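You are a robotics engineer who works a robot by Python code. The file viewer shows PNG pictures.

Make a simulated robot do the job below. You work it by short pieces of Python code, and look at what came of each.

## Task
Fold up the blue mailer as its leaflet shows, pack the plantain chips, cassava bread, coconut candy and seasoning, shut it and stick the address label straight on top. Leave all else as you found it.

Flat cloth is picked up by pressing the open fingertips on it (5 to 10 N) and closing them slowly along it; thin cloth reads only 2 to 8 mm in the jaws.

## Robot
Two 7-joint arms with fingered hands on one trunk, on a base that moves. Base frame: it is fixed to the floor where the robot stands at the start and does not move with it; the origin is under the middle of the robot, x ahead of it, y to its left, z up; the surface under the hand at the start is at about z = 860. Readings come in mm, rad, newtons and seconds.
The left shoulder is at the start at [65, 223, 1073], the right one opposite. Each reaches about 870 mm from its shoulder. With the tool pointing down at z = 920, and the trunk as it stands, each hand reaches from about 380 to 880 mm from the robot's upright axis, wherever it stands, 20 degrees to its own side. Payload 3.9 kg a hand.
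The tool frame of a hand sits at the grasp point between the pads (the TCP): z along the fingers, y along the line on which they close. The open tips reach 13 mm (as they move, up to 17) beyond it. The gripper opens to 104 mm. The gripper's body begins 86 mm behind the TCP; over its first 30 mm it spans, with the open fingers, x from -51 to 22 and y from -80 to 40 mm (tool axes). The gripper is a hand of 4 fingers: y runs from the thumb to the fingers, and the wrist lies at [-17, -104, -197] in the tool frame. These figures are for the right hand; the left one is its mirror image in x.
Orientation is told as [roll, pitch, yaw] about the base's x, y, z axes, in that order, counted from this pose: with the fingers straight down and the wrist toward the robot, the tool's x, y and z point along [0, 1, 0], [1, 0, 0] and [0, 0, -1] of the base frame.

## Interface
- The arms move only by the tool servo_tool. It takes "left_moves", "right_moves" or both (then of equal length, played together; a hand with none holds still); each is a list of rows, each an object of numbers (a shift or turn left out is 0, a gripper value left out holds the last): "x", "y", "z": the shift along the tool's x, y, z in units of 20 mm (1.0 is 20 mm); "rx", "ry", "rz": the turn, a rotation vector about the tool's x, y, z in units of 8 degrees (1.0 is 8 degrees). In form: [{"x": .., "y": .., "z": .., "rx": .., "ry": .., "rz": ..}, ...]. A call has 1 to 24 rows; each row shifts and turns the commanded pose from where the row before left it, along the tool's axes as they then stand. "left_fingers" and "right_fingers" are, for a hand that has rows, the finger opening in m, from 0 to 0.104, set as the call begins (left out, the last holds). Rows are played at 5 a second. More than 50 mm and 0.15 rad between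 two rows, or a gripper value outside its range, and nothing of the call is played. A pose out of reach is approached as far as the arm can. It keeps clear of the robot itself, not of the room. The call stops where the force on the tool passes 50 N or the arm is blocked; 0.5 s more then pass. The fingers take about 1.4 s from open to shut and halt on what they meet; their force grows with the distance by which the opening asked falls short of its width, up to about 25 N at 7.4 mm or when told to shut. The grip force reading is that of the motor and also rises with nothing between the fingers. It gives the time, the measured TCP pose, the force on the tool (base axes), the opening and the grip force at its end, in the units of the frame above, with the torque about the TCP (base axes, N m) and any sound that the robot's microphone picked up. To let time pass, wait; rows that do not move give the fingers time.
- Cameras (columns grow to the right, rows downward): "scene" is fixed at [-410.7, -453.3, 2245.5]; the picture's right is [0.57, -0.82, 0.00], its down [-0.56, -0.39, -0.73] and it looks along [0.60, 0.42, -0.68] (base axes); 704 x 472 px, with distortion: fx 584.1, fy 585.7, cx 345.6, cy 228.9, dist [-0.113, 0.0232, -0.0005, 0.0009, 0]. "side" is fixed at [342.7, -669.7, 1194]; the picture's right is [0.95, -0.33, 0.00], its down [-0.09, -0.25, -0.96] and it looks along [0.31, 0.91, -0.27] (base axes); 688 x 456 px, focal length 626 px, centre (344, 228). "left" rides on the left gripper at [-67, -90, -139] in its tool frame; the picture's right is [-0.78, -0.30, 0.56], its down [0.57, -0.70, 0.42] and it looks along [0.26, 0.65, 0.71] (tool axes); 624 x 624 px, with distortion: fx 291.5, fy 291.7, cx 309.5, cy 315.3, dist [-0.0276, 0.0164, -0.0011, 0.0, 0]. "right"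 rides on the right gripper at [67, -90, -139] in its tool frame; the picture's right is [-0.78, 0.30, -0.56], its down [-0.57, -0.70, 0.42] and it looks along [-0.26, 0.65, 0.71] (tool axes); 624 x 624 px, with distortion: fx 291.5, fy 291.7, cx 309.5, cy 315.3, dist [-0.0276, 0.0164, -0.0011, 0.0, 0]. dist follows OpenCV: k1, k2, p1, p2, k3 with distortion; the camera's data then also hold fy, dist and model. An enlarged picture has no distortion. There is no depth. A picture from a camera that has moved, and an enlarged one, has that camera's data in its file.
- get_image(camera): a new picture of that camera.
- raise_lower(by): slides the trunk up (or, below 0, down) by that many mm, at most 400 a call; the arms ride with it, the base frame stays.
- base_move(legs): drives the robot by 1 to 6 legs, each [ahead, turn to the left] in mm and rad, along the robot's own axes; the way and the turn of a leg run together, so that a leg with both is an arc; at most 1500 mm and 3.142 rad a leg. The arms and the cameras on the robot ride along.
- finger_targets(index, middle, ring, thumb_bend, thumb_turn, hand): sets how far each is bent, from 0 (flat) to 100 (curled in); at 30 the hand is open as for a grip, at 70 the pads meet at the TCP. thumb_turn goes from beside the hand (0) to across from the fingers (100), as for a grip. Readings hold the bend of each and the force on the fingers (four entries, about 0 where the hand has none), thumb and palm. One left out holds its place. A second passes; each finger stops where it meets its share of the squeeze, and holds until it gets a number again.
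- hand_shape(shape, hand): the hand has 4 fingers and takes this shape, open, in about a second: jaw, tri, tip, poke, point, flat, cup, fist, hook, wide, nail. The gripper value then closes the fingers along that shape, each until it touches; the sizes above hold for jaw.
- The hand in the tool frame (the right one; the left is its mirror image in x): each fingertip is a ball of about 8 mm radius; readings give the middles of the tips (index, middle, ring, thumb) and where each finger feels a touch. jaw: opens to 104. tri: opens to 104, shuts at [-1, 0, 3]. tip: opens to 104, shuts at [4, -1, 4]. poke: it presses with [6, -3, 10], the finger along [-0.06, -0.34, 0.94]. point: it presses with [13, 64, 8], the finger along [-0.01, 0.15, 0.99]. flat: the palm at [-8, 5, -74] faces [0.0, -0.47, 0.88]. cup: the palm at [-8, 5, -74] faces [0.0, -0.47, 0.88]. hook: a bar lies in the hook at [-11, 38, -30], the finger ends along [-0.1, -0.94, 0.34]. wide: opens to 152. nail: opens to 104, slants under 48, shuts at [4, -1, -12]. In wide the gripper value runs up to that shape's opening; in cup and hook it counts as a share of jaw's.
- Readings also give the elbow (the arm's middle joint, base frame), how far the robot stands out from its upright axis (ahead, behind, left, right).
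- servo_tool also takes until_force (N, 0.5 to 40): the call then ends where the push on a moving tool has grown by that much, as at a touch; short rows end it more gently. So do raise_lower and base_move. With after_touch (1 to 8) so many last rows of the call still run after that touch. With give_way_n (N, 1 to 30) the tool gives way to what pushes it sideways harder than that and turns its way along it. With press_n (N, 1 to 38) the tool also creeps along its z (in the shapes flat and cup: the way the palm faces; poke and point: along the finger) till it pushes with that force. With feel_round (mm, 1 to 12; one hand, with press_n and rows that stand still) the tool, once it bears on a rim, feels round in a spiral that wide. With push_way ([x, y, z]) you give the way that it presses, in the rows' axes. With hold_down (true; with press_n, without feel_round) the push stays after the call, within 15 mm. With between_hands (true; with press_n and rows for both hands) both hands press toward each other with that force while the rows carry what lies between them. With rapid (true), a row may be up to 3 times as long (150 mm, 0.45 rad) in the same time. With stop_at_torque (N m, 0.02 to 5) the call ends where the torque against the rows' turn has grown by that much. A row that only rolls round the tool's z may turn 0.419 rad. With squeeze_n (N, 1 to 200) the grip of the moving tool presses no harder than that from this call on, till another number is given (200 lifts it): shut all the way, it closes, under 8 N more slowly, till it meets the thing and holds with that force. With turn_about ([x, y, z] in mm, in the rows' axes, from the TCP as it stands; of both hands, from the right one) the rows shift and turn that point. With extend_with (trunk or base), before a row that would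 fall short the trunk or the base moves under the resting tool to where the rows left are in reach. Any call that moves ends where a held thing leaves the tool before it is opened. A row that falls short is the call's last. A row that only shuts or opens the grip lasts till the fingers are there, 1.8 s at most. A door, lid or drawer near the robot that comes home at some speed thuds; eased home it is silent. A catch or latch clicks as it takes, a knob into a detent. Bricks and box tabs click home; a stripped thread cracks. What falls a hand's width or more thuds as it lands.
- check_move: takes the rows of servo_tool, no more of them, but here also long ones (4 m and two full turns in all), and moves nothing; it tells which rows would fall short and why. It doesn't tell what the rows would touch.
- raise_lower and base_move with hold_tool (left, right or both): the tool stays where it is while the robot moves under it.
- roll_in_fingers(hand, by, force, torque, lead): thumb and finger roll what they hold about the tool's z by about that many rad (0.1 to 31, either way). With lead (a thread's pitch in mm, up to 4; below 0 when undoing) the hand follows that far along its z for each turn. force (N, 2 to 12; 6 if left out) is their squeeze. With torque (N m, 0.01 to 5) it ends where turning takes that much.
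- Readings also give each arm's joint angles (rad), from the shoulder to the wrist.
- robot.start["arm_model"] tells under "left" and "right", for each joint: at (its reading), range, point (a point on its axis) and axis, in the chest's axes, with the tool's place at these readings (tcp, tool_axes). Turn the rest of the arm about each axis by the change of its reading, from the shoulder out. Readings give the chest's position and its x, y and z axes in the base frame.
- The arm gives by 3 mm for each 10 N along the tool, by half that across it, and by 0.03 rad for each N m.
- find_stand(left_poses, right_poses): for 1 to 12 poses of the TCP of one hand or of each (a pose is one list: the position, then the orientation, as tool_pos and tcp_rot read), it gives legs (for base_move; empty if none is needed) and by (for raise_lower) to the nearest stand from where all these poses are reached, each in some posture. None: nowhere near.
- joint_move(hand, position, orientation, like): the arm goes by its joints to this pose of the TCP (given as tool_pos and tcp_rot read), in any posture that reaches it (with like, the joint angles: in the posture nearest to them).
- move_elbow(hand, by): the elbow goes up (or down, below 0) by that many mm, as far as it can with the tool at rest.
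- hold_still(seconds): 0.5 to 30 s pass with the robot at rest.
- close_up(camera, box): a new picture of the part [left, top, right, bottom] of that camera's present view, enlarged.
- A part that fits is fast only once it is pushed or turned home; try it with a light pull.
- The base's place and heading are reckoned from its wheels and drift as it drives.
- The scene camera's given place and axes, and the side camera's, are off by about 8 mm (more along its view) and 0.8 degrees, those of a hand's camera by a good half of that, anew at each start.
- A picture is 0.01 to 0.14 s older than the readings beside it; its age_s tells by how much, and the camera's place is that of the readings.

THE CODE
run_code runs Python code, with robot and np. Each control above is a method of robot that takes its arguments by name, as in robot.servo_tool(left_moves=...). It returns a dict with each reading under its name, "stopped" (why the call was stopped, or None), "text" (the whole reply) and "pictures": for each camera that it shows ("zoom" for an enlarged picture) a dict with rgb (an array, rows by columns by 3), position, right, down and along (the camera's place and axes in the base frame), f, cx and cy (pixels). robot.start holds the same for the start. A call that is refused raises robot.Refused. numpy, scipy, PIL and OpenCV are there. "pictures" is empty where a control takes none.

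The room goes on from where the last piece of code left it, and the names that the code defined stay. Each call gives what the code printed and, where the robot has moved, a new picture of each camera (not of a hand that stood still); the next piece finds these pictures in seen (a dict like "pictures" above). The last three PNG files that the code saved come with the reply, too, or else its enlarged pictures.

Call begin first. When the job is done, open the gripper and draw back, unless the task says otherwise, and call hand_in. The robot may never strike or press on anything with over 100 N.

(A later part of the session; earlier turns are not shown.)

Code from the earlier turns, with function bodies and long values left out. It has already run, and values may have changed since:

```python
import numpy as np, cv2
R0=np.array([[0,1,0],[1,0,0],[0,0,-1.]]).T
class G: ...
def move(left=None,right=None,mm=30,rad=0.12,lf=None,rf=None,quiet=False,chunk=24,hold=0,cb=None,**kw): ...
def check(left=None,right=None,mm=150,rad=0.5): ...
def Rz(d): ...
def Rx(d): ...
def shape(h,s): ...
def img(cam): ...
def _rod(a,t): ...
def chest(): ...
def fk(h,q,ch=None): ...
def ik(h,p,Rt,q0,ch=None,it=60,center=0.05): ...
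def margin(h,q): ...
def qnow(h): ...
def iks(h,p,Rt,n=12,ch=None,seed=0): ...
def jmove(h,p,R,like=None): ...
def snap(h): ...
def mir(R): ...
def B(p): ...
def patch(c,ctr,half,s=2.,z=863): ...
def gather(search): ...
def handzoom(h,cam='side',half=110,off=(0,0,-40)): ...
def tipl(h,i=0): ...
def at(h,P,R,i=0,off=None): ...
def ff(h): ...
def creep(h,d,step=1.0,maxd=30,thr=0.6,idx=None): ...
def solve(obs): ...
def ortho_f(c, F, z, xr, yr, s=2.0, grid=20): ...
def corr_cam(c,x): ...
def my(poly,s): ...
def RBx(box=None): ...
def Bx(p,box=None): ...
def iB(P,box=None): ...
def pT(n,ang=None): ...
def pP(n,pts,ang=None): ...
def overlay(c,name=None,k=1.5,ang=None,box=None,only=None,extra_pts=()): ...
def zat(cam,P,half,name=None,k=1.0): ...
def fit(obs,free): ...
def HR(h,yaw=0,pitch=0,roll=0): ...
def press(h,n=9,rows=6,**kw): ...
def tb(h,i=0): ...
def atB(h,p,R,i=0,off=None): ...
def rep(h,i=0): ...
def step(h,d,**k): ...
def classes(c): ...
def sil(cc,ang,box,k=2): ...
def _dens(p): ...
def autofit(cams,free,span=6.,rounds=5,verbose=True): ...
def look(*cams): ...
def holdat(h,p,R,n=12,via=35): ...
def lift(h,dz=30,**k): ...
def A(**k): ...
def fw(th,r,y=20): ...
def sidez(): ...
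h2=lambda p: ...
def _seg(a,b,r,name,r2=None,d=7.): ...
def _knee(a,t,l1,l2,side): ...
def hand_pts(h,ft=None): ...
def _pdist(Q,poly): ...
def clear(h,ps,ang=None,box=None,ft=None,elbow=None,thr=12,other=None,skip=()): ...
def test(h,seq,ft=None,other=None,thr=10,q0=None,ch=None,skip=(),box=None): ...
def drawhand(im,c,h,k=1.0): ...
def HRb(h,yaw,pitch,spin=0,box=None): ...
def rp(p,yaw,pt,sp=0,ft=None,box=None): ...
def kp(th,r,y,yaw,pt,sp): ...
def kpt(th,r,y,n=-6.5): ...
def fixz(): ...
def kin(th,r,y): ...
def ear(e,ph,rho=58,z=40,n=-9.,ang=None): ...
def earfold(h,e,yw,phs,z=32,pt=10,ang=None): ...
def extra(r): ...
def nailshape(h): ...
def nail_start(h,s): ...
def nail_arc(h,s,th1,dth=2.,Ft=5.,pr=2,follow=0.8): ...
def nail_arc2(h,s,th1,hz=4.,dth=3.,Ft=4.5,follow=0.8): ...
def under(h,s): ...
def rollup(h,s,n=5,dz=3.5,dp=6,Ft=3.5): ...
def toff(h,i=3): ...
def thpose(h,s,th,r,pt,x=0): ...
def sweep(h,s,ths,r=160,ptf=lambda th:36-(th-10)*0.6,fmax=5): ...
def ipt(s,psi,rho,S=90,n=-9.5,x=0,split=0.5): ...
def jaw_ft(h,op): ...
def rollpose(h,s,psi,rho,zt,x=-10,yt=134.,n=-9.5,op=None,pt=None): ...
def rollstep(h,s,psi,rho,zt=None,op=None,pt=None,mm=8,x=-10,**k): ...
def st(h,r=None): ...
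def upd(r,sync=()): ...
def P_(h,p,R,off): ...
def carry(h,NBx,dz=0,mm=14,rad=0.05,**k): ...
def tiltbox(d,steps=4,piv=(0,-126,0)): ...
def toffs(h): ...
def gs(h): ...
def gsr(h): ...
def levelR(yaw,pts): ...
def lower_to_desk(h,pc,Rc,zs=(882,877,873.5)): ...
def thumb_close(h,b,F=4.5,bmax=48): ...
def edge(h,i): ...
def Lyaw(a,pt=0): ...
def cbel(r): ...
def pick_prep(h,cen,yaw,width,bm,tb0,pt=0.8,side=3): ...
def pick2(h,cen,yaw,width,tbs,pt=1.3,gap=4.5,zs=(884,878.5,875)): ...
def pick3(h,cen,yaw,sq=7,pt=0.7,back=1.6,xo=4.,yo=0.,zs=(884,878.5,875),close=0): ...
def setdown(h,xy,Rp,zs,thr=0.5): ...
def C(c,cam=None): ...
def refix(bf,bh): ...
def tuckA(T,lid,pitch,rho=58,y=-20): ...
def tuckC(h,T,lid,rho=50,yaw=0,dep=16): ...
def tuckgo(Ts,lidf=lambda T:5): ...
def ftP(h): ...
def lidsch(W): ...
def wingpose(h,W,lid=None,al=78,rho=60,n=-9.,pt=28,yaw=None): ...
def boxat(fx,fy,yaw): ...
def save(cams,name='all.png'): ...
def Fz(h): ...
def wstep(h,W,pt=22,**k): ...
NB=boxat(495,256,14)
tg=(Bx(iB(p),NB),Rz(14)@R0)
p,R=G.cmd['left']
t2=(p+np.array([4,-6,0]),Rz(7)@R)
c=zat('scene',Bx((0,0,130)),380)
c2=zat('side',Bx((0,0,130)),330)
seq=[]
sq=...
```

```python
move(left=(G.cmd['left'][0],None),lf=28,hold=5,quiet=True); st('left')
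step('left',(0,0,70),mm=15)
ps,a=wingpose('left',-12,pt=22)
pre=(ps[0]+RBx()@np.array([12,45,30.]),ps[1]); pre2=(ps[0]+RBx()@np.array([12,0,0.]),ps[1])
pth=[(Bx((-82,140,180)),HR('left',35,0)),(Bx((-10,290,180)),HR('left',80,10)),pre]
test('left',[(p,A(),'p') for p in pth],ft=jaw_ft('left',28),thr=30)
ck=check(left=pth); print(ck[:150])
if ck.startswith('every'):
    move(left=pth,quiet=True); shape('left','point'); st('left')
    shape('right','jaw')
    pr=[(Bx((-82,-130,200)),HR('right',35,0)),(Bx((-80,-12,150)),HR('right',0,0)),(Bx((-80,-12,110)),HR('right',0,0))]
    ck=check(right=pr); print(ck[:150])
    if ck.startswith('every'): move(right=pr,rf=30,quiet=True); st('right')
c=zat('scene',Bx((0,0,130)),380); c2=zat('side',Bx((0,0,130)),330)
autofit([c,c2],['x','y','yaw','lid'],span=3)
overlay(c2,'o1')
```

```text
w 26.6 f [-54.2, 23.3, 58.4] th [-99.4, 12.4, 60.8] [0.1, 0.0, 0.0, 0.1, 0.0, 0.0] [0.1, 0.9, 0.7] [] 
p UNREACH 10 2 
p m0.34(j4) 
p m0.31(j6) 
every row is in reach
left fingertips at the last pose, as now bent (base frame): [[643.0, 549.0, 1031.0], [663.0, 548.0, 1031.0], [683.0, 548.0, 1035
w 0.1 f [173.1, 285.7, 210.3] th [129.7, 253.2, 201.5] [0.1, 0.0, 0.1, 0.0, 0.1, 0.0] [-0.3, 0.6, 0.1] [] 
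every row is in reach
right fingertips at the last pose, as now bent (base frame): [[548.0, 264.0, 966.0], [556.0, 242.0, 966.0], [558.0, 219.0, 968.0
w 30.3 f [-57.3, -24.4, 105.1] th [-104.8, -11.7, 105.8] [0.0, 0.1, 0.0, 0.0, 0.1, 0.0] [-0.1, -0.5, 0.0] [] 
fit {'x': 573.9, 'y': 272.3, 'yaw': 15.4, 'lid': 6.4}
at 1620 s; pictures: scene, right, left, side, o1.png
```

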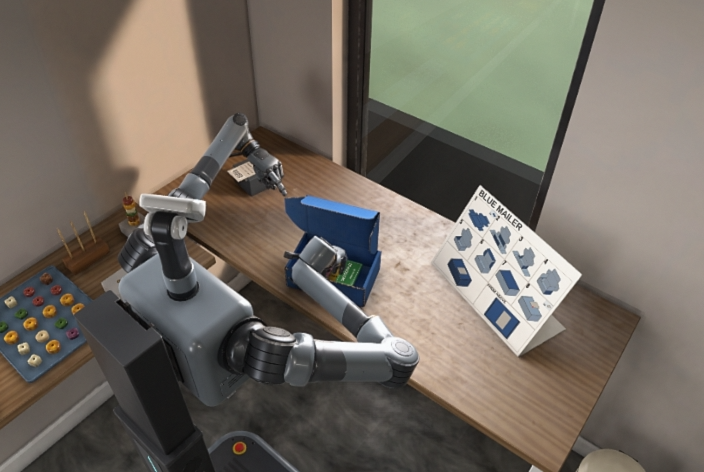

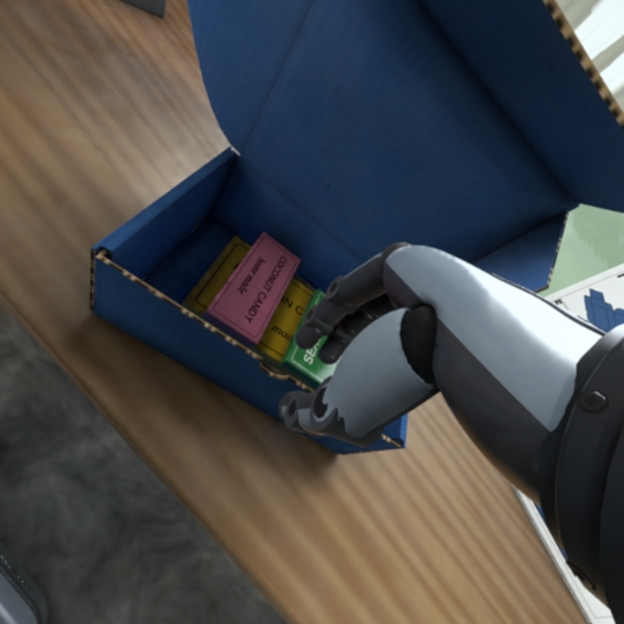

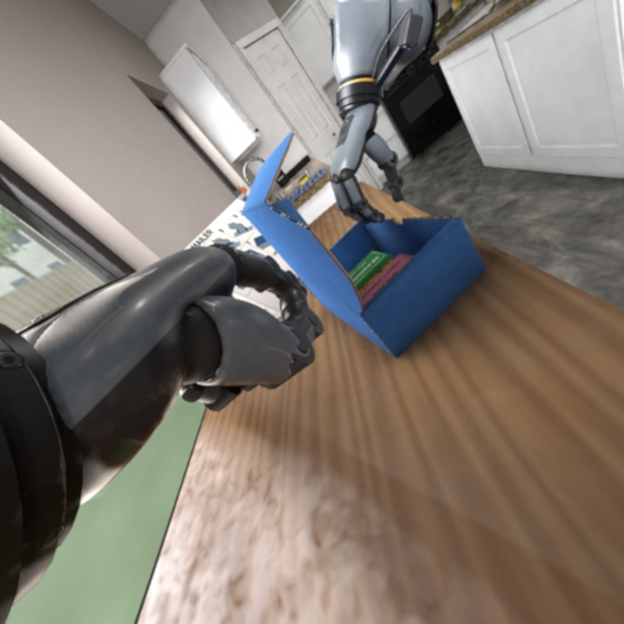

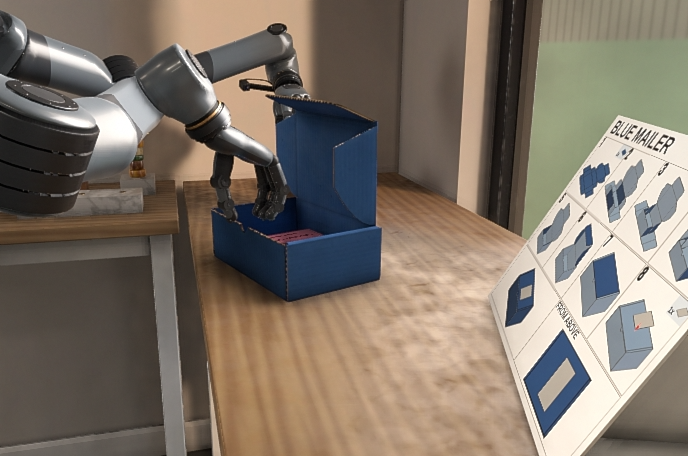

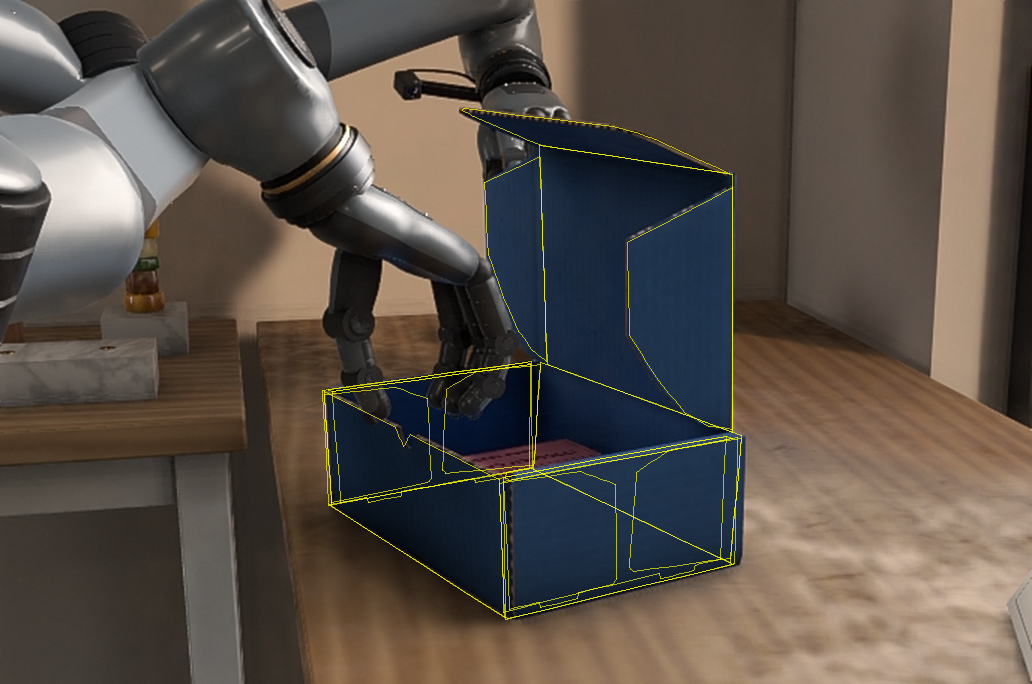

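```python
r=move(right=(Bx((-81,-12,65)),None),mm=10,quiet=True,until_force=3); print(r['stopped']); st('right')
assert not r['stopped']
move(right=(G.cmd['right'][0],None),rf=0,hold=7,quiet=True,squeeze_n=200); st('right')
for i in range(9):
    step('right',(0,0,-1.5),hold=1)
    if Fz('right')>12: break
st('right')
c=zat('scene',Bx((0,0,130)),380); c2=zat('side',Bx((0,0,130)),330)
autofit([c,c2],['x','y','yaw','lid'],span=3)
ps,a=wingpose('left',-12,pt=22,lid=5)
move(left=(ps[0]+RBx()@np.array([12,0,0.]),ps[1]),quiet=True); st('left')
for W,l in [(-10,5),(0,5),(10,10),(20,16),(30,19),(40,18),(50,16),(60,13)]: a=wstep('left',W,lid=l)
G.ang.update(lid=a['lid'],WL=a['WL'])
c=zat('scene',Bx((0,0,130)),380); c2=zat('side',Bx((0,0,130)),330)
autofit([c,c2],['x','y','yaw','lid','WL'],span=4)
overlay(c,'o1'); overlay(c2,'o2')
```

```text
None
w 30.3 f [-59.4, -25.5, 60.5] th [-107.0, -12.8, 61.2] [0.0, 0.0, 0.0, 0.1, 0.1, 0.1] [0.3, 0.2, 0.3] [] 
w 0.2 f [-74.8, -22.4, 60.5] th [-87.9, -12.1, 61.9] [12.0, 8.7, 2.2, 0.0, 22.9, 0.0] [0.2, 1.7, 0.4] [] 
w 0.2 f [-75.2, -23.4, 59.5] th [-88.4, -13.1, 60.8] [13.6, 9.8, 3.3, 0.0, 25.5, 0.1] [1.4, -1.7, 12.8] [] 
fit {'x': 571.7, 'y': 270.8, 'yaw': 15.3, 'lid': 6.6}
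w 0.1 f [168.5, 243.2, 184.9] th [126.7, 208.5, 170.3] [0.0, 0.0, 0.0, 0.0, 0.0, 0.0] [-0.4, -0.4, 0.7] [] 
-10 tip [107. 170. 163.] ff [0.1 0.  0.  0.  0. ] F [ 0.3 -0.3 -0.8] Fo [ 0.8 -1.8 12.7]
0 tip [ 95. 173. 165.] ff [0.  0.  0.  0.  0.1] F [-0.1  0.8  0.3] Fo [ 0.4 -1.9 12.3]
10 tip [ 81. 172. 160.] ff [0.6 0.  0.  0.  0. ] F [ 1.7 -0.2  0.6] Fo [ 0.7 -2.6 12.8]
20 tip [ 63. 172. 156.] ff [2. 0. 0. 0. 0.] F [ 2.3 -0.   0.7] Fo [ 1.3 -1.8 13.1]
30 tip [ 48. 169. 153.] ff [2.5 0.  0.  0.  0. ] F [ 3.2 -0.4 -0.2] Fo [-0.7 -2.  13.2]
40 tip [ 40. 164. 151.] ff [2.9 0.  0.  0.  0.1] F [2.5 1.1 1.5] Fo [-1.  -2.1 12.9]
50 tip [ 36. 159. 152.] ff [2.5 0.  0.  0.  0. ] F [2.5 2.1 0.5] Fo [ 1.3 -2.7 12.5]
60 tip [ 32. 150. 153.] ff [2.4 0.  0.  0.  0. ] F [1.  2.3 0.3] Fo [ 0.3 -3.4 12.2]
fit {'x': 572.7, 'y': 271.8, 'yaw': 16.0, 'lid': 16.5, 'WL': 57.5}
at 1638 s; pictures: scene, right, left, side, o1.png, o2.png
```

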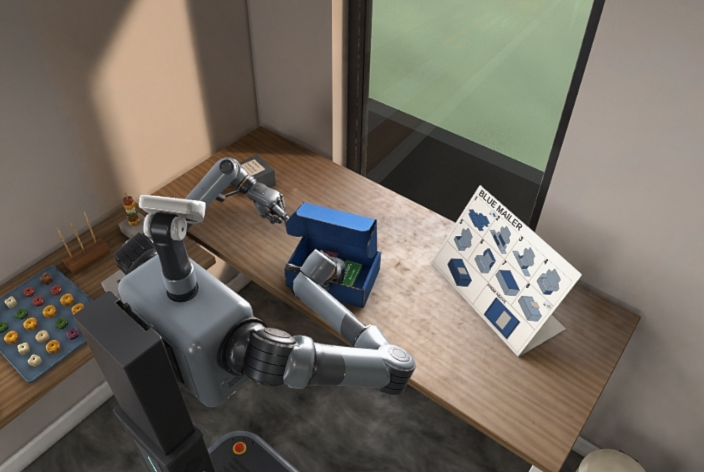

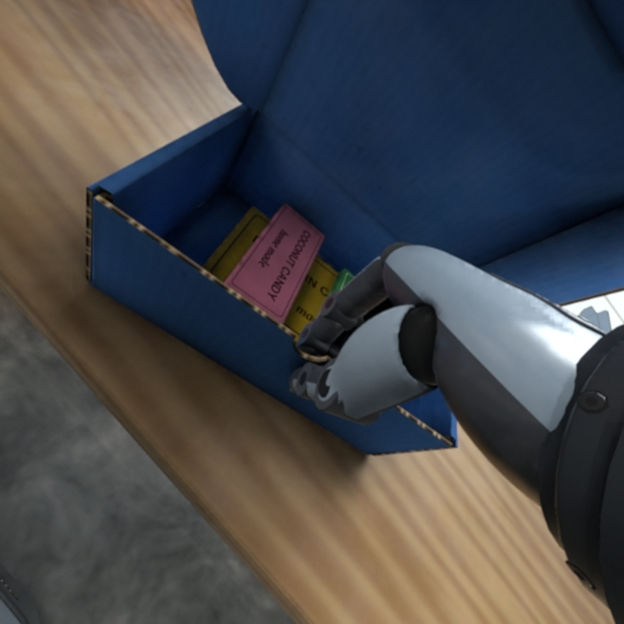

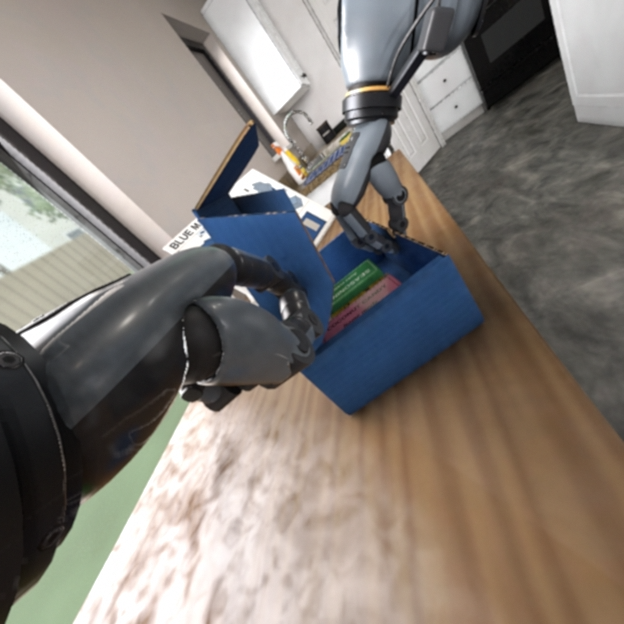

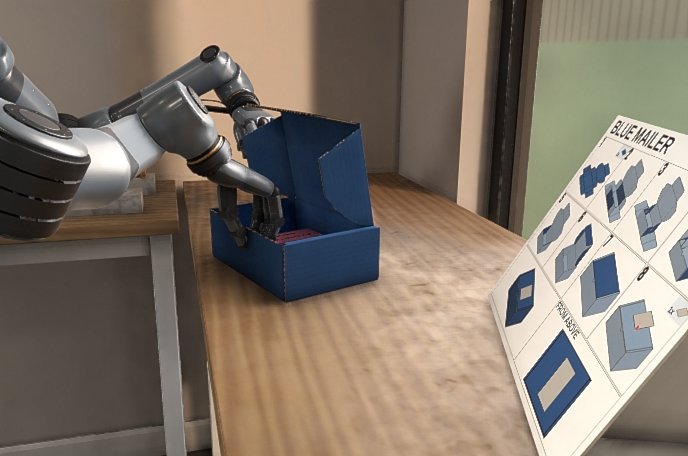

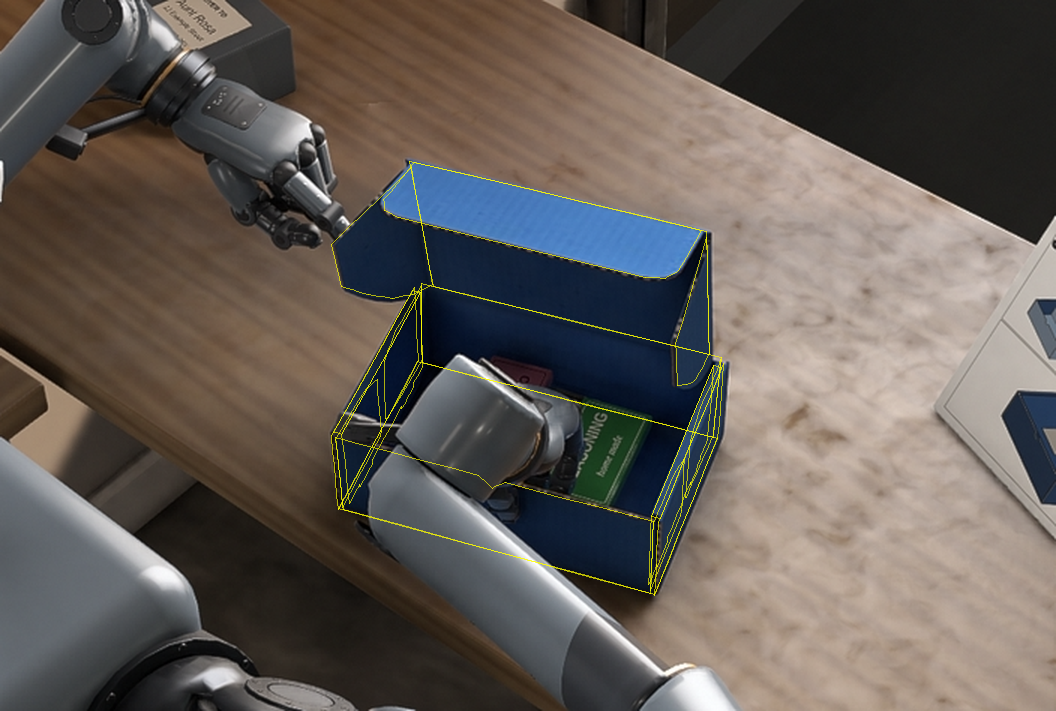

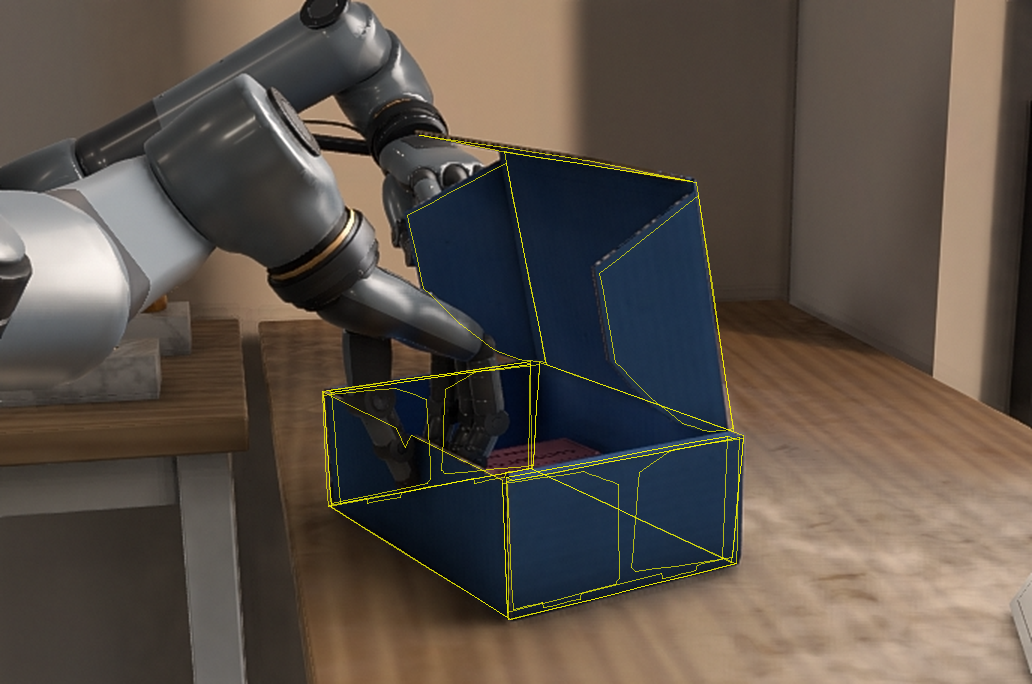

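```python
for W,l in [(70,13),(80,11),(90,10),(100,9),(108,8),(114,8)]: a=wstep('left',W,lid=l)
G.ang.update(lid=9,WL=114)
upd(robot.hold_still(seconds=14)); st('left')
c=zat('scene',Bx((0,0,130)),380); c2=zat('side',Bx((0,0,130)),330)
autofit([c,c2],['yaw','lid','WL'],span=4)
overlay(c,'o1')
for W in [105,95,88,82,76,70]: a=wstep('left',W,lid=8)
step('left',(-15,50,0)); step('left',(-60,30,50))
G.ang.update(lid=8,WL=90)
c=zat('scene',Bx((0,0,130)),380); c2=zat('side',Bx((0,0,130)),330)
autofit([c,c2],['x','y','yaw','lid','WL','WR','T'],span=4)
overlay(c,'o2'); overlay(c2,'o3')
```

```text
70 tip [ 25. 139. 152.] ff [1.7 0.  0.  0.  0. ] F [0.6 1.  0. ] Fo [ 1.4 -2.7 12.4]
80 tip [ 25. 131. 154.] ff [2.1 0.1 0.1 0.  0. ] F [ 1.3  2.  -0.4] Fo [ 1.9 -1.9 12.6]
90 tip [ 23. 121. 157.] ff [2.  0.1 0.1 0.1 0.1] F [0.2 1.  1. ] Fo [ 0.8 -2.5 11.8]
100 tip [ 21. 109. 157.] ff [1.7 0.  0.  0.  0. ] F [0.7 2.  1.7] Fo [ 1.1 -1.5 11. ]
108 tip [ 24. 104. 157.] ff [1.8 0.  0.  0.  0.1] F [-0.   1.8 -0.3] Fo [ 1.9 -2.6 12.6]
114 tip [ 26.  96. 158.] ff [2.  0.  0.  0.1 0. ] F [-0.5  1.6  0.8] Fo [ 2.8 -2.2 11.9]
w 0.0 f [49.7, 181.7, 182.8] th [20.1, 136.0, 168.4] [1.1, 0.1, 0.0, 0.0, 0.0, 0.1] [0.1, 1.1, 0.1] [] 
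fit {'yaw': 15.2, 'lid': 7.8, 'WL': 115.2}
105 tip [ 25. 102. 158.] ff [0.6 0.1 0.  0.  0.1] F [-0.1  0.2  0.1] Fo [ 2.3 -1.9 11.2]
95 tip [ 24. 115. 157.] ff [0.3 0.  0.  0.  0. ] F [-0.3  0.3 -0.4] Fo [ 1.2 -2.6 12.3]
88 tip [ 26. 124. 158.] ff [0.  0.  0.1 0.1 0.1] F [0.  0.  0.4] Fo [ 2.6 -1.5 12.3]
82 tip [ 28. 128. 158.] ff [0. 0. 0. 0. 0.] F [ 1.1  0.4 -1.2] Fo [ 1.3 -2.7 12.1]
76 tip [ 29. 133. 158.] ff [0.  0.1 0.1 0.1 0. ] F [-0.3  0.2  0.8] Fo [ 1.3 -1.6 12.4]
70 tip [ 33. 141. 158.] ff [0. 0. 0. 0. 0.] F [0.1 0.6 0.4] Fo [ 0.6 -1.8 12.5]
fit {'x': 574.7, 'y': 272.6, 'yaw': 15.2, 'lid': 7.8, 'WL': 92.0, 'WR': 86.5, 'T': 64.8}
at 1664 s; pictures: scene, left, side, o1.png, o2.png, o3.png
```

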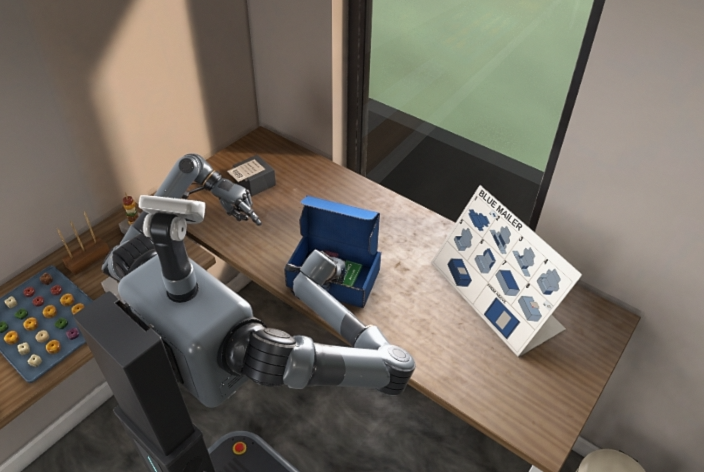

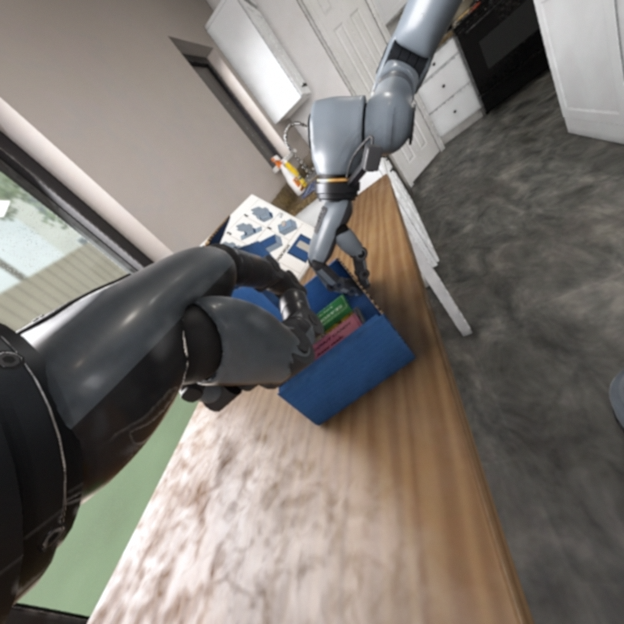

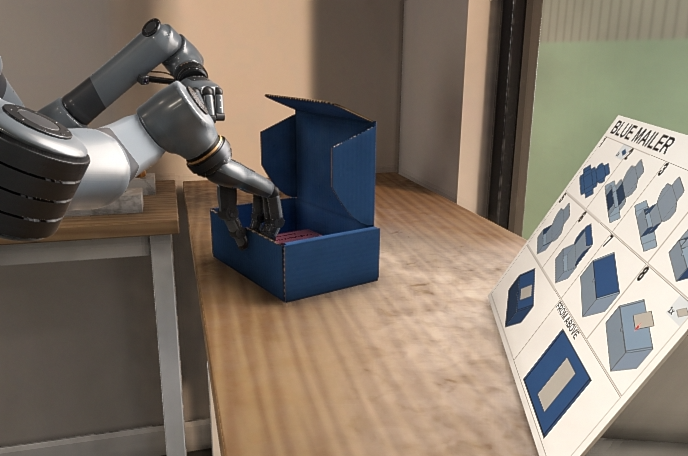

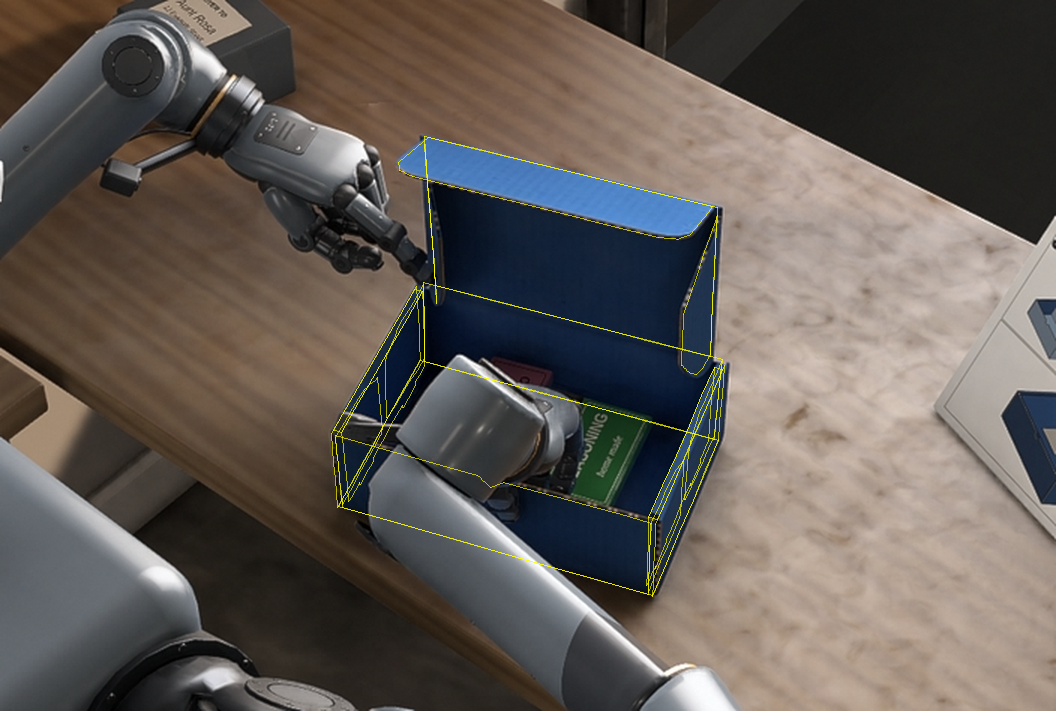

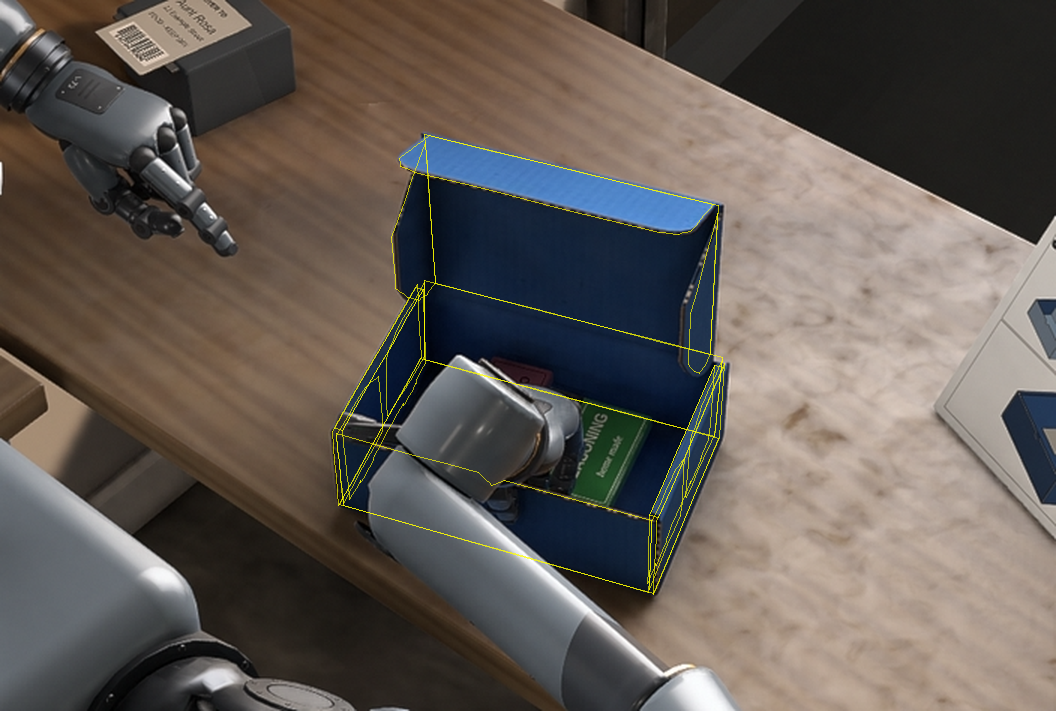

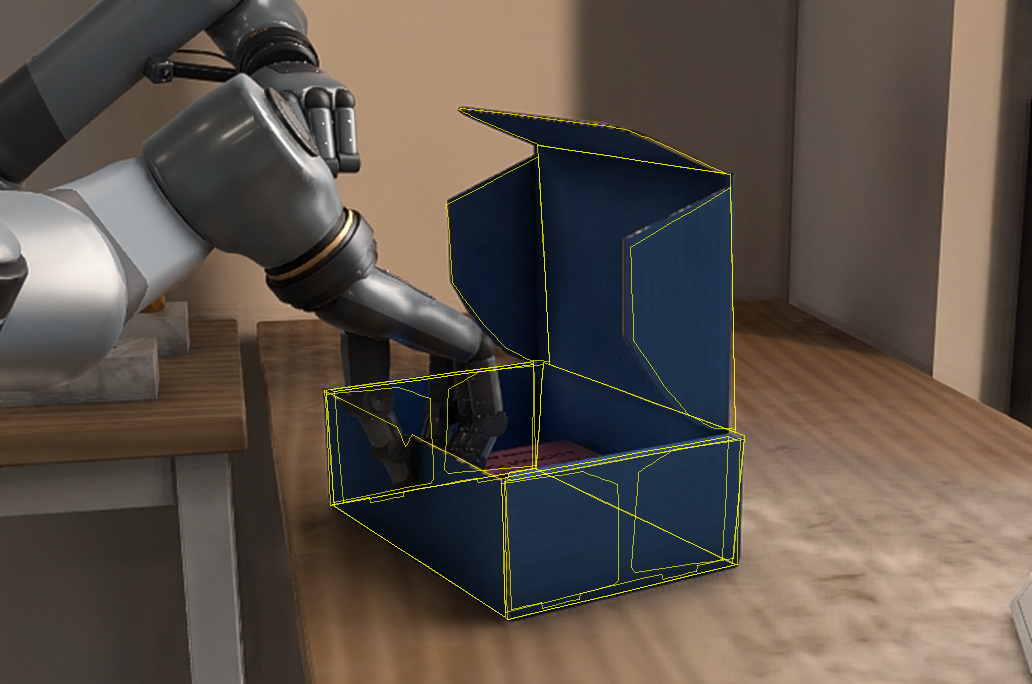

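```python
for l in [5,8,35,60,65,70,80,95]:
    a=A(lid=l,T=102); print(l,np.round(pP('lid',(163,0,0),a),1),np.round(pP('lid',(322,0,0),a),1),np.round(pP('T',(398,0,0),a),1), np.round(pP('T',(398,0,0),A(lid=l,T=67)),1))
print(np.round(pP('F',(-163,50,0)),1), np.round(pP('F',(-163,50,-1.5)),1))
def cornerpose(h,lid,T,y,r=135,rho=48,yaw=0):
    a=A(lid=lid,T=T)
    P1=pP('lid',(163+r,y,-9.5),a); P2=pP('T',(322+rho,y,-9.5),a)
    d=P1-P2; op=np.linalg.norm(d)-16; pt=np.degrees(np.arctan2(d[2],d[0]))
    R=HR(h,yaw,pt); ft=jaw_ft(h,op); mid=(ft[:2].mean(0)+ft[3])/2; mid[0]=0
    return (Bx((P1+P2)/2)-R@mid,R),a,op,pt
cur=dict(G.box)
for nb in [cur,boxat(525,250,15),boxat(540,240,10),boxat(560,240,15)]:
    G.box=dict(nb); print('---',np.round([nb['x'],nb['y'],nb['yaw']]))
    sq=[]
    for lid,T in [(60,68),(60,103),(72,103)]:
        ps,a,op,pt=cornerpose('right',lid,T,-10); sq.append((ps,a,f'l{lid}T{T} op{op:.0f} pt{pt:.0f}'))
    test('right',sq,ft=jaw_ft('right',46),skip=('lid','T'))
    for yw,pt in [(105,22),(95,15)]:
        R=HR('left',yw,pt); ps=(Bx((95,45,55))-R@ftP('left')[0],R)
        test('left',[(ps,A(lid=60),f'stop {yw} {pt}')],ft=ftP('left'),other=sq[1][0],thr=12)
G.box=cur
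```

```text
5 [87.9  0.  83.2] [ 87.4   0.  242.2] [ 13.1   0.  226.2] [ 17.3   0.  271.7]
8 [87.9  0.  83.2] [ 79.   0. 242.] [  5.7   0.  222.1] [  7.5   0.  267.7]
35 [87.9  0.  83.2] [  7.9   0.  220.6] [-48.4   0.  169.6] [-67.5   0.  211.1]
60 [87.9  0.  83.2] [-42.7   0.  174. ] [-72.1   0.  103.9] [-107.     0.   133.5]
65 [87.9  0.  83.2] [-50.1   0.  162.3] [-73.3   0.   89.9] [-110.6    0.   116.3]
70 [87.9  0.  83.2] [-56.4   0.  149.9] [-73.3   0.   75.8] [-112.8    0.    98.9]
80 [87.9  0.  83.2] [-65.8   0.  123.9] [-69.6   0.   48. ] [-112.4    0.    63.8]
95 [87.9  0.  83.2] [-71.1   0.   82.7] [-55.1   0.    8.4] [-100.6    0.    12.6]
[-82.4  50.   83.5] [-83.9  50.   83.5]
--- [575. 273.  15.]
l60T68 op56 pt10 m0.29(j4) 
l60T103 op47 pt34 m0.32(j4) 
l72T103 op47 pt46 m0.44(j4) F/thTip:8
stop 105 22 m0.60(j6) K/idxD:0 K/idxM:0 K/idxTip:0 lid/idxM:1 lid/idxD:4 lid/idxP:6 WL/thM:11 eKL/thM:11
stop 95 15 m0.77(j6) K/thM:-4 lid/thM:-4 K/thD:-3 K/thTip:-3 lid/thD:-3 WL/thM:-2 lid/idxM:-1 WL/thD:2 eKL/thM:2
--- [604. 271.  15.]
l60T68 op56 pt10 m0.38(j4) 
l60T103 op47 pt34 m0.41(j4) 
l72T103 op47 pt46 m0.52(j4) F/thTip:8
stop 105 22 m0.32(j4) K/idxD:0 K/idxM:0 K/idxTip:0 lid/idxM:1 lid/idxD:4 lid/idxP:6 WL/thM:11 eKL/thM:11
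stop 95 15 m0.73(j6) K/thM:-4 lid/thM:-4 K/thD:-3 K/thTip:-3 lid/thD:-3 WL/thM:-2 lid/idxM:-1 WL/thD:2 eKL/thM:2
--- [621. 254.  10.]
l60T68 op56 pt10 m0.42(j4) 
l60T103 op47 pt34 m0.45(j4) 
l72T103 op47 pt46 m0.56(j4) F/thTip:8
stop 105 22 UNREACH 32 2 K/idxD:0 K/idxM:0 K/idxTip:0 lid/idxM:1 lid/idxD:4 lid/idxP:6 WL/thM:11 eKL/thM:11
stop 95 15 m0.60(j4) K/thM:-4 lid/thM:-4 K/thD:-3 K/thTip:-3 lid/thD:-3 WL/thM:-2 lid/idxM:-1 WL/thD:2 eKL/thM:2
--- [639. 261.  15.]
l60T68 op56 pt10 m0.50(j4) 
l60T103 op47 pt34 m0.51(j4) 
l72T103 op47 pt46 m0.62(j4) F/thTip:8
stop 105 22 UNREACH 29 3 K/idxD:0 K/idxM:0 K/idxTip:0 lid/idxM:1 lid/idxD:4 lid/idxP:6 WL/thM:11 eKL/thM:11
stop 95 15 m0.69(j4) K/thM:-4 lid/thM:-4 K/thD:-3 K/thTip:-3 lid/thD:-3 WL/thM:-2 lid/idxM:-1 WL/thD:2 eKL/thM:2
at 1664 s; pictures: none, as the robot has not moved
```

```python
for i in range(10):
    if Fz('right')<2.0: break
    step('right',(0,0,1.5),hold=1)
move(right=(G.cmd['right'][0],None),rf=28,hold=5,quiet=True); st('right')
step('right',(0,0,60),mm=15)
stand=(Bx((-130,-190,170)),HR('right',25,10))
print(check(right=[(Bx((-100,-100,150)),HR('right',10,5)),stand])[:100])
move(right=[(Bx((-100,-100,150)),HR('right',10,5)),stand],quiet=True); st('right')
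def lidpush(lid,T=76,y=65,rho=30,yw=85,pt=8,n=-9.5):
    a=A(lid=lid,T=T); R=HR('left',yw,pt)
    return (Bx(pP('T',(322+rho,y,n),a))-R@ftP('left')[0],R),a
sq=[]
for lid in [8,20,35,50,65,80]:
    ps,a=lidpush(lid,T=70); sq.append((ps,a,f'l{lid}'))
test('left',sq,ft=ftP('left'),other=stand,thr=12)
c=zat('scene',Bx((0,0,130)),380); c2=zat('side',Bx((0,0,130)),330)
autofit([c,c2],['x','y','yaw','lid','WL','WR','T'],span=3)
overlay(c,'o1')
```

```text
w 27.6 f [-60.3, -24.4, 57.0] th [-104.4, -13.4, 57.5] [0.1, 0.0, 0.1, 0.1, 0.0, 0.0] [0.2, -0.7, -0.4] [] 
every row is in reach
right fingertips at the last pose, as now bent (base frame): [[509.0, 75.0, 10
w 27.6 f [-104.9, -191.1, 170.0] th [-149.1, -199.5, 162.5] [0.1, 0.1, 0.1, 0.0, 0.0, 0.0] [-0.7, 0.9, 0.4] [] 
l8 m0.65(j4) T/idxTip:0 T/idxD:9
l20 m0.50(j4) T/idxTip:1 T/idxD:10
l35 m0.34(j4) T/idxTip:0 T/idxD:10
l50 m0.22(j4) T/idxTip:1 T/idxD:9
l65 m0.16(j4) T/idxTip:0 T/idxD:7 T/midP:9 lid/midM:9 lid/midP:9
l80 m0.17(j4) T/idxTip:0 lid/midM:1 lid/midP:1 T/midM:2 T/midP:2 WL/midP:7 WL/ringM:7 WL/ringP:7 lid/ringP:7
fit {'x': 574.5, 'y': 272.4, 'yaw': 14.8, 'lid': 7.6, 'WL': 92.0, 'WR': 86.5, 'T': 65.0}
at 1672 s; pictures: scene, right, side, o1.png
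```

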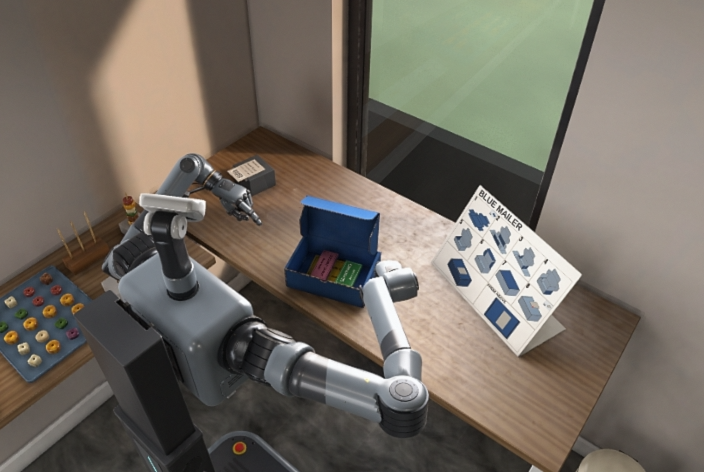

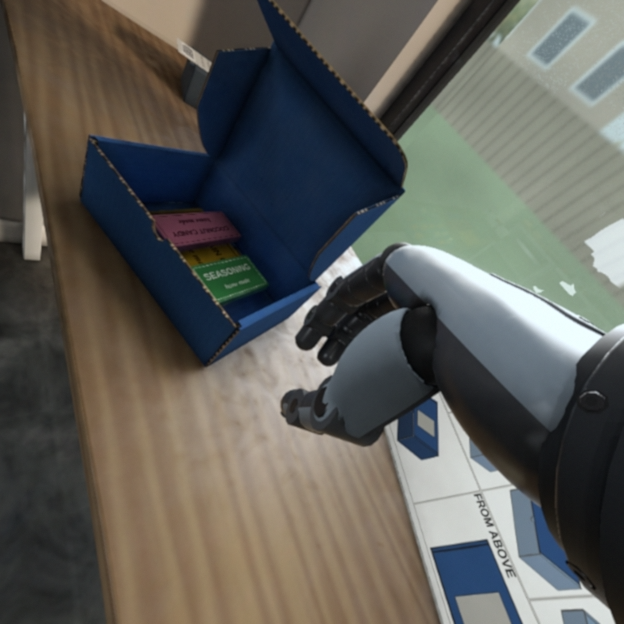

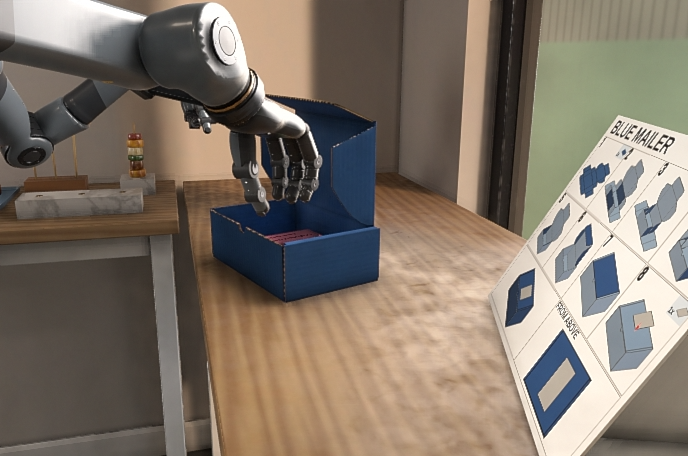

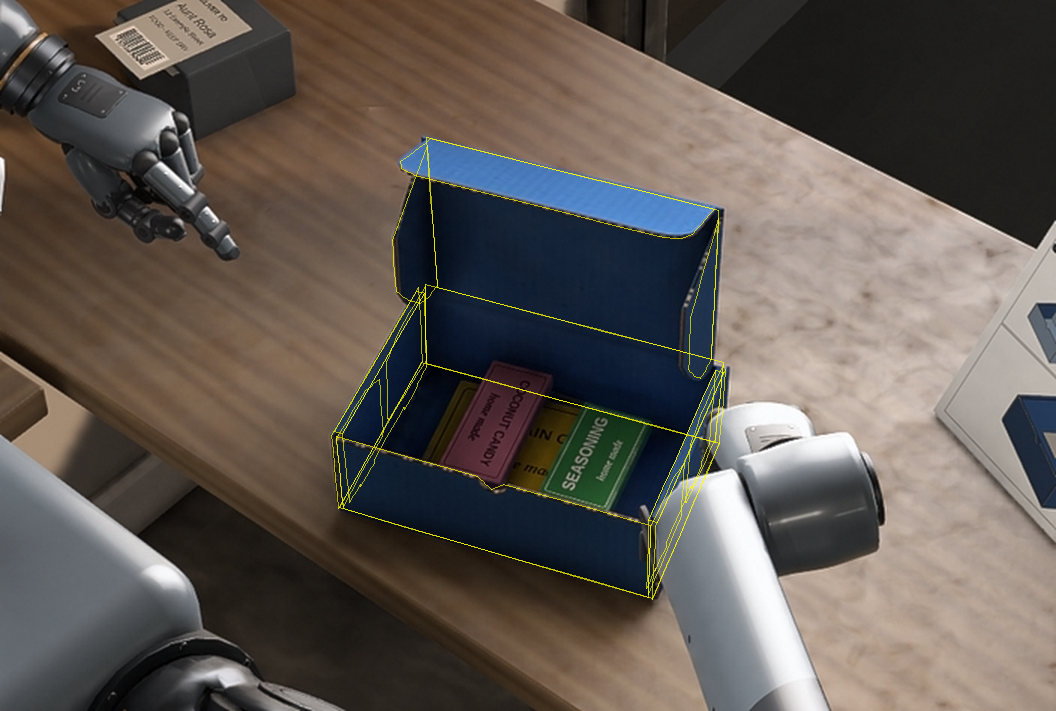

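```python
def lidpushR(lid,T=76,y=0,rho=30,pt=0,n=-9.5,op=64):
    a=A(lid=lid,T=T); R=HR('right',0,pt); ft=jaw_ft('right',op); o=ft[:2].mean(0)
    return (Bx(pP('T',(322+rho,y,n),a))-R@o,R),a
for p0,p1 in [(0,0),(-5,15),(0,30)]:
    sq=[]
    for lid in [8,20,35,50,65,80]:
        ps,a=lidpushR(lid,T=70,pt=np.interp(lid,[8,80],[p0,p1])); sq.append((ps,a,f'l{lid}'))
    print(p0,p1); test('right',sq,ft=jaw_ft('right',64),thr=8)
    print(check(right=[(Bx((-60,-100,300)),HR('right',5,0))]+[s[0] for s in sq])[:200])
```

```text
0 0
l8 m0.62(j4) T/midTip:0 T/idxTip:1 T/ringTip:4
l20 m0.46(j4) T/midTip:0 T/idxTip:1 T/ringTip:4
l35 m0.30(j4) T/midTip:0 T/idxTip:1 T/ringTip:4
l50 m0.20(j4) T/midTip:0 T/idxTip:1 T/ringTip:4
l65 m0.16(j4) T/midTip:0 T/idxTip:1 T/midD:2
l80 m0.19(j4) T/midD:0 T/midM:0 T/midTip:0 lid/midM:4 lid/ringD:4 lid/ringM:4
every row is in reach
right fingertips at the last pose, as now bent (base frame): [[466.0, 253.0, 964.0], [472.0, 234.0, 964.0], [477.0, 215.0, 968.0], [427.0, 233.0, 965.0]]
-5 15
l8 m0.70(j4) T/midTip:0 T/idxTip:1 T/ringTip:4
l20 m0.48(j4) T/midTip:0 T/idxTip:1 T/ringTip:4
l35 m0.27(j4) T/midTip:0 T/idxTip:1 T/ringTip:4
l50 m0.17(j4) T/midTip:0 T/idxTip:1 T/ringTip:4
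l65 m0.23(j4) T/midTip:0 T/idxTip:1 T/ringTip:3
l80 m0.23(j4) T/midTip:0 T/idxTip:1 T/midD:2
every row is in reach
right fingertips at the last pose, as now bent (base frame): [[467.0, 253.0, 960.0], [473.0, 234.0, 960.0], [477.0, 214.0, 964.0], [429.0, 234.0, 949.0]]
0 30
l8 m0.62(j4) T/midTip:0 T/idxTip:1 T/ringTip:4
l20 m0.40(j4) T/midTip:0 T/idxTip:1 T/ringTip:4
l35 m0.22(j4) T/midTip:0 T/idxTip:1 T/ringTip:4
l50 m0.23(j4) T/midTip:0 T/idxTip:1 T/ringTip:4
l65 m0.19(j4) T/midTip:0 T/idxTip:1 T/ringTip:4
l80 m0.25(j4) T/midTip:0 T/idxTip:1 T/ringTip:4
every row is in reach
right fingertips at the last pose, as now bent (base frame): [[468.0, 254.0, 955.0], [474.0, 235.0, 956.0], [478.0, 215.0, 959.0], [434.0, 235.0, 935.0]]
at 1672 s; pictures: scene, side
```

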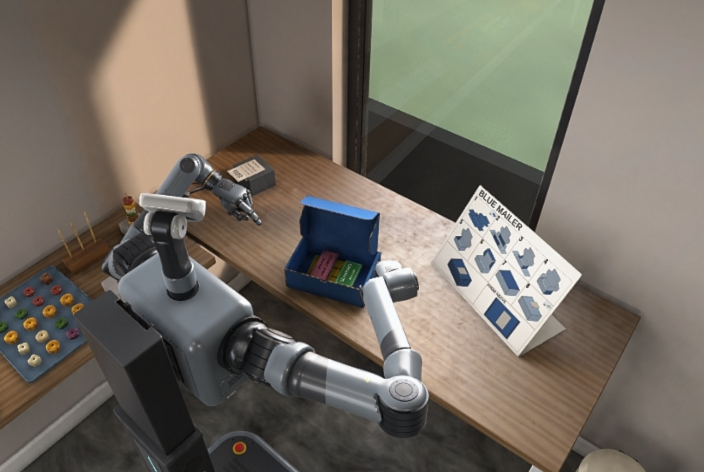

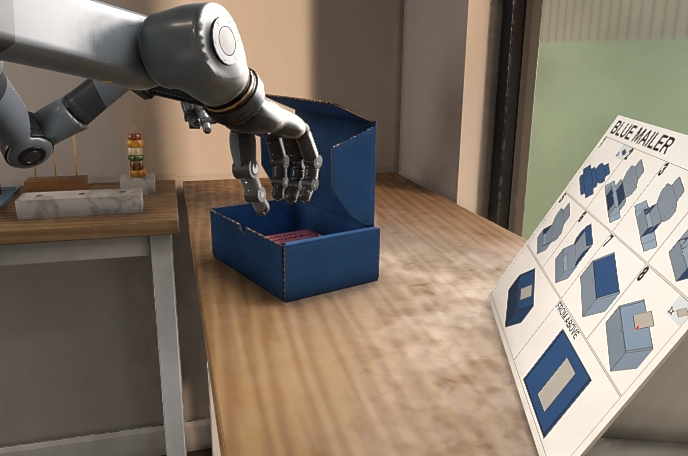

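```python
ptf=lambda l: float(np.interp(l,[8,80],[0,25]))
ps,a=lidpushR(7.6,T=65,pt=0)
move(right=[(Bx((-110,-150,290)),HR('right',15,5)),(ps[0]+[0,0,35],ps[1]),(ps[0]+[0,0,6],ps[1])],rf=64,quiet=True); st('right')
def lstep(l,T,**k):
    ps,a=lidpushR(l,T=T,pt=ptf(l),**k); move(right=ps,mm=6,rad=0.04,quiet=True,hold=1)
    print(l,T,'ff',np.round(G.st['right_finger forces'],1)[:5],'F',np.round(RBx().T@G.st['right_wrist_force'],1)); return a
for l,T in [(8,68),(9,73),(13,77),(18,78),(24,78),(30,78),(36,77)]: a=lstep(l,T)
G.ang.update(lid=a['lid'],T=a['T'])
c=zat('scene',Bx((0,0,130)),380); c2=zat('side',Bx((0,0,130)),330)
autofit([c,c2],['x','y','yaw','lid','T','K'],span=4)
overlay(c,'o1'); overlay(c2,'o2')
```

```text
w 62.7 f [55.7, -10.3, 267.6] th [-25.1, -0.2, 268.8] [0.0, 0.1, 0.0, 0.1, 0.0, 0.0] [-0.7, 0.3, 0.4] [] 
8 68 ff [0.  1.8 0.1 0.  0.1] F [0.1 1.2 1.7]
9 73 ff [0.1 2.5 0.1 0.  0. ] F [-0.3 -0.7  2.2]
13 77 ff [0.1 3.8 0.  0.1 0. ] F [-0.2 -0.3  3.7]
18 78 ff [0.7 2.  0.  0.  0. ] F [0.5 0.5 3.1]
24 78 ff [0.1 4.  0.1 0.  0.1] F [-0.6  0.9  4.5]
30 78 ff [0.1 3.5 0.  0.  0. ] F [0.1 0.2 2.9]
36 77 ff [5.  0.1 0.  0.  0.1] F [-1.7 -1.9  4.5]
fit {'x': 572.0, 'y': 270.7, 'yaw': 14.8, 'lid': 37.0, 'T': 81.0, 'K': 85.4}
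at 1683 s; pictures: scene, right, side, o1.png, o2.png
```

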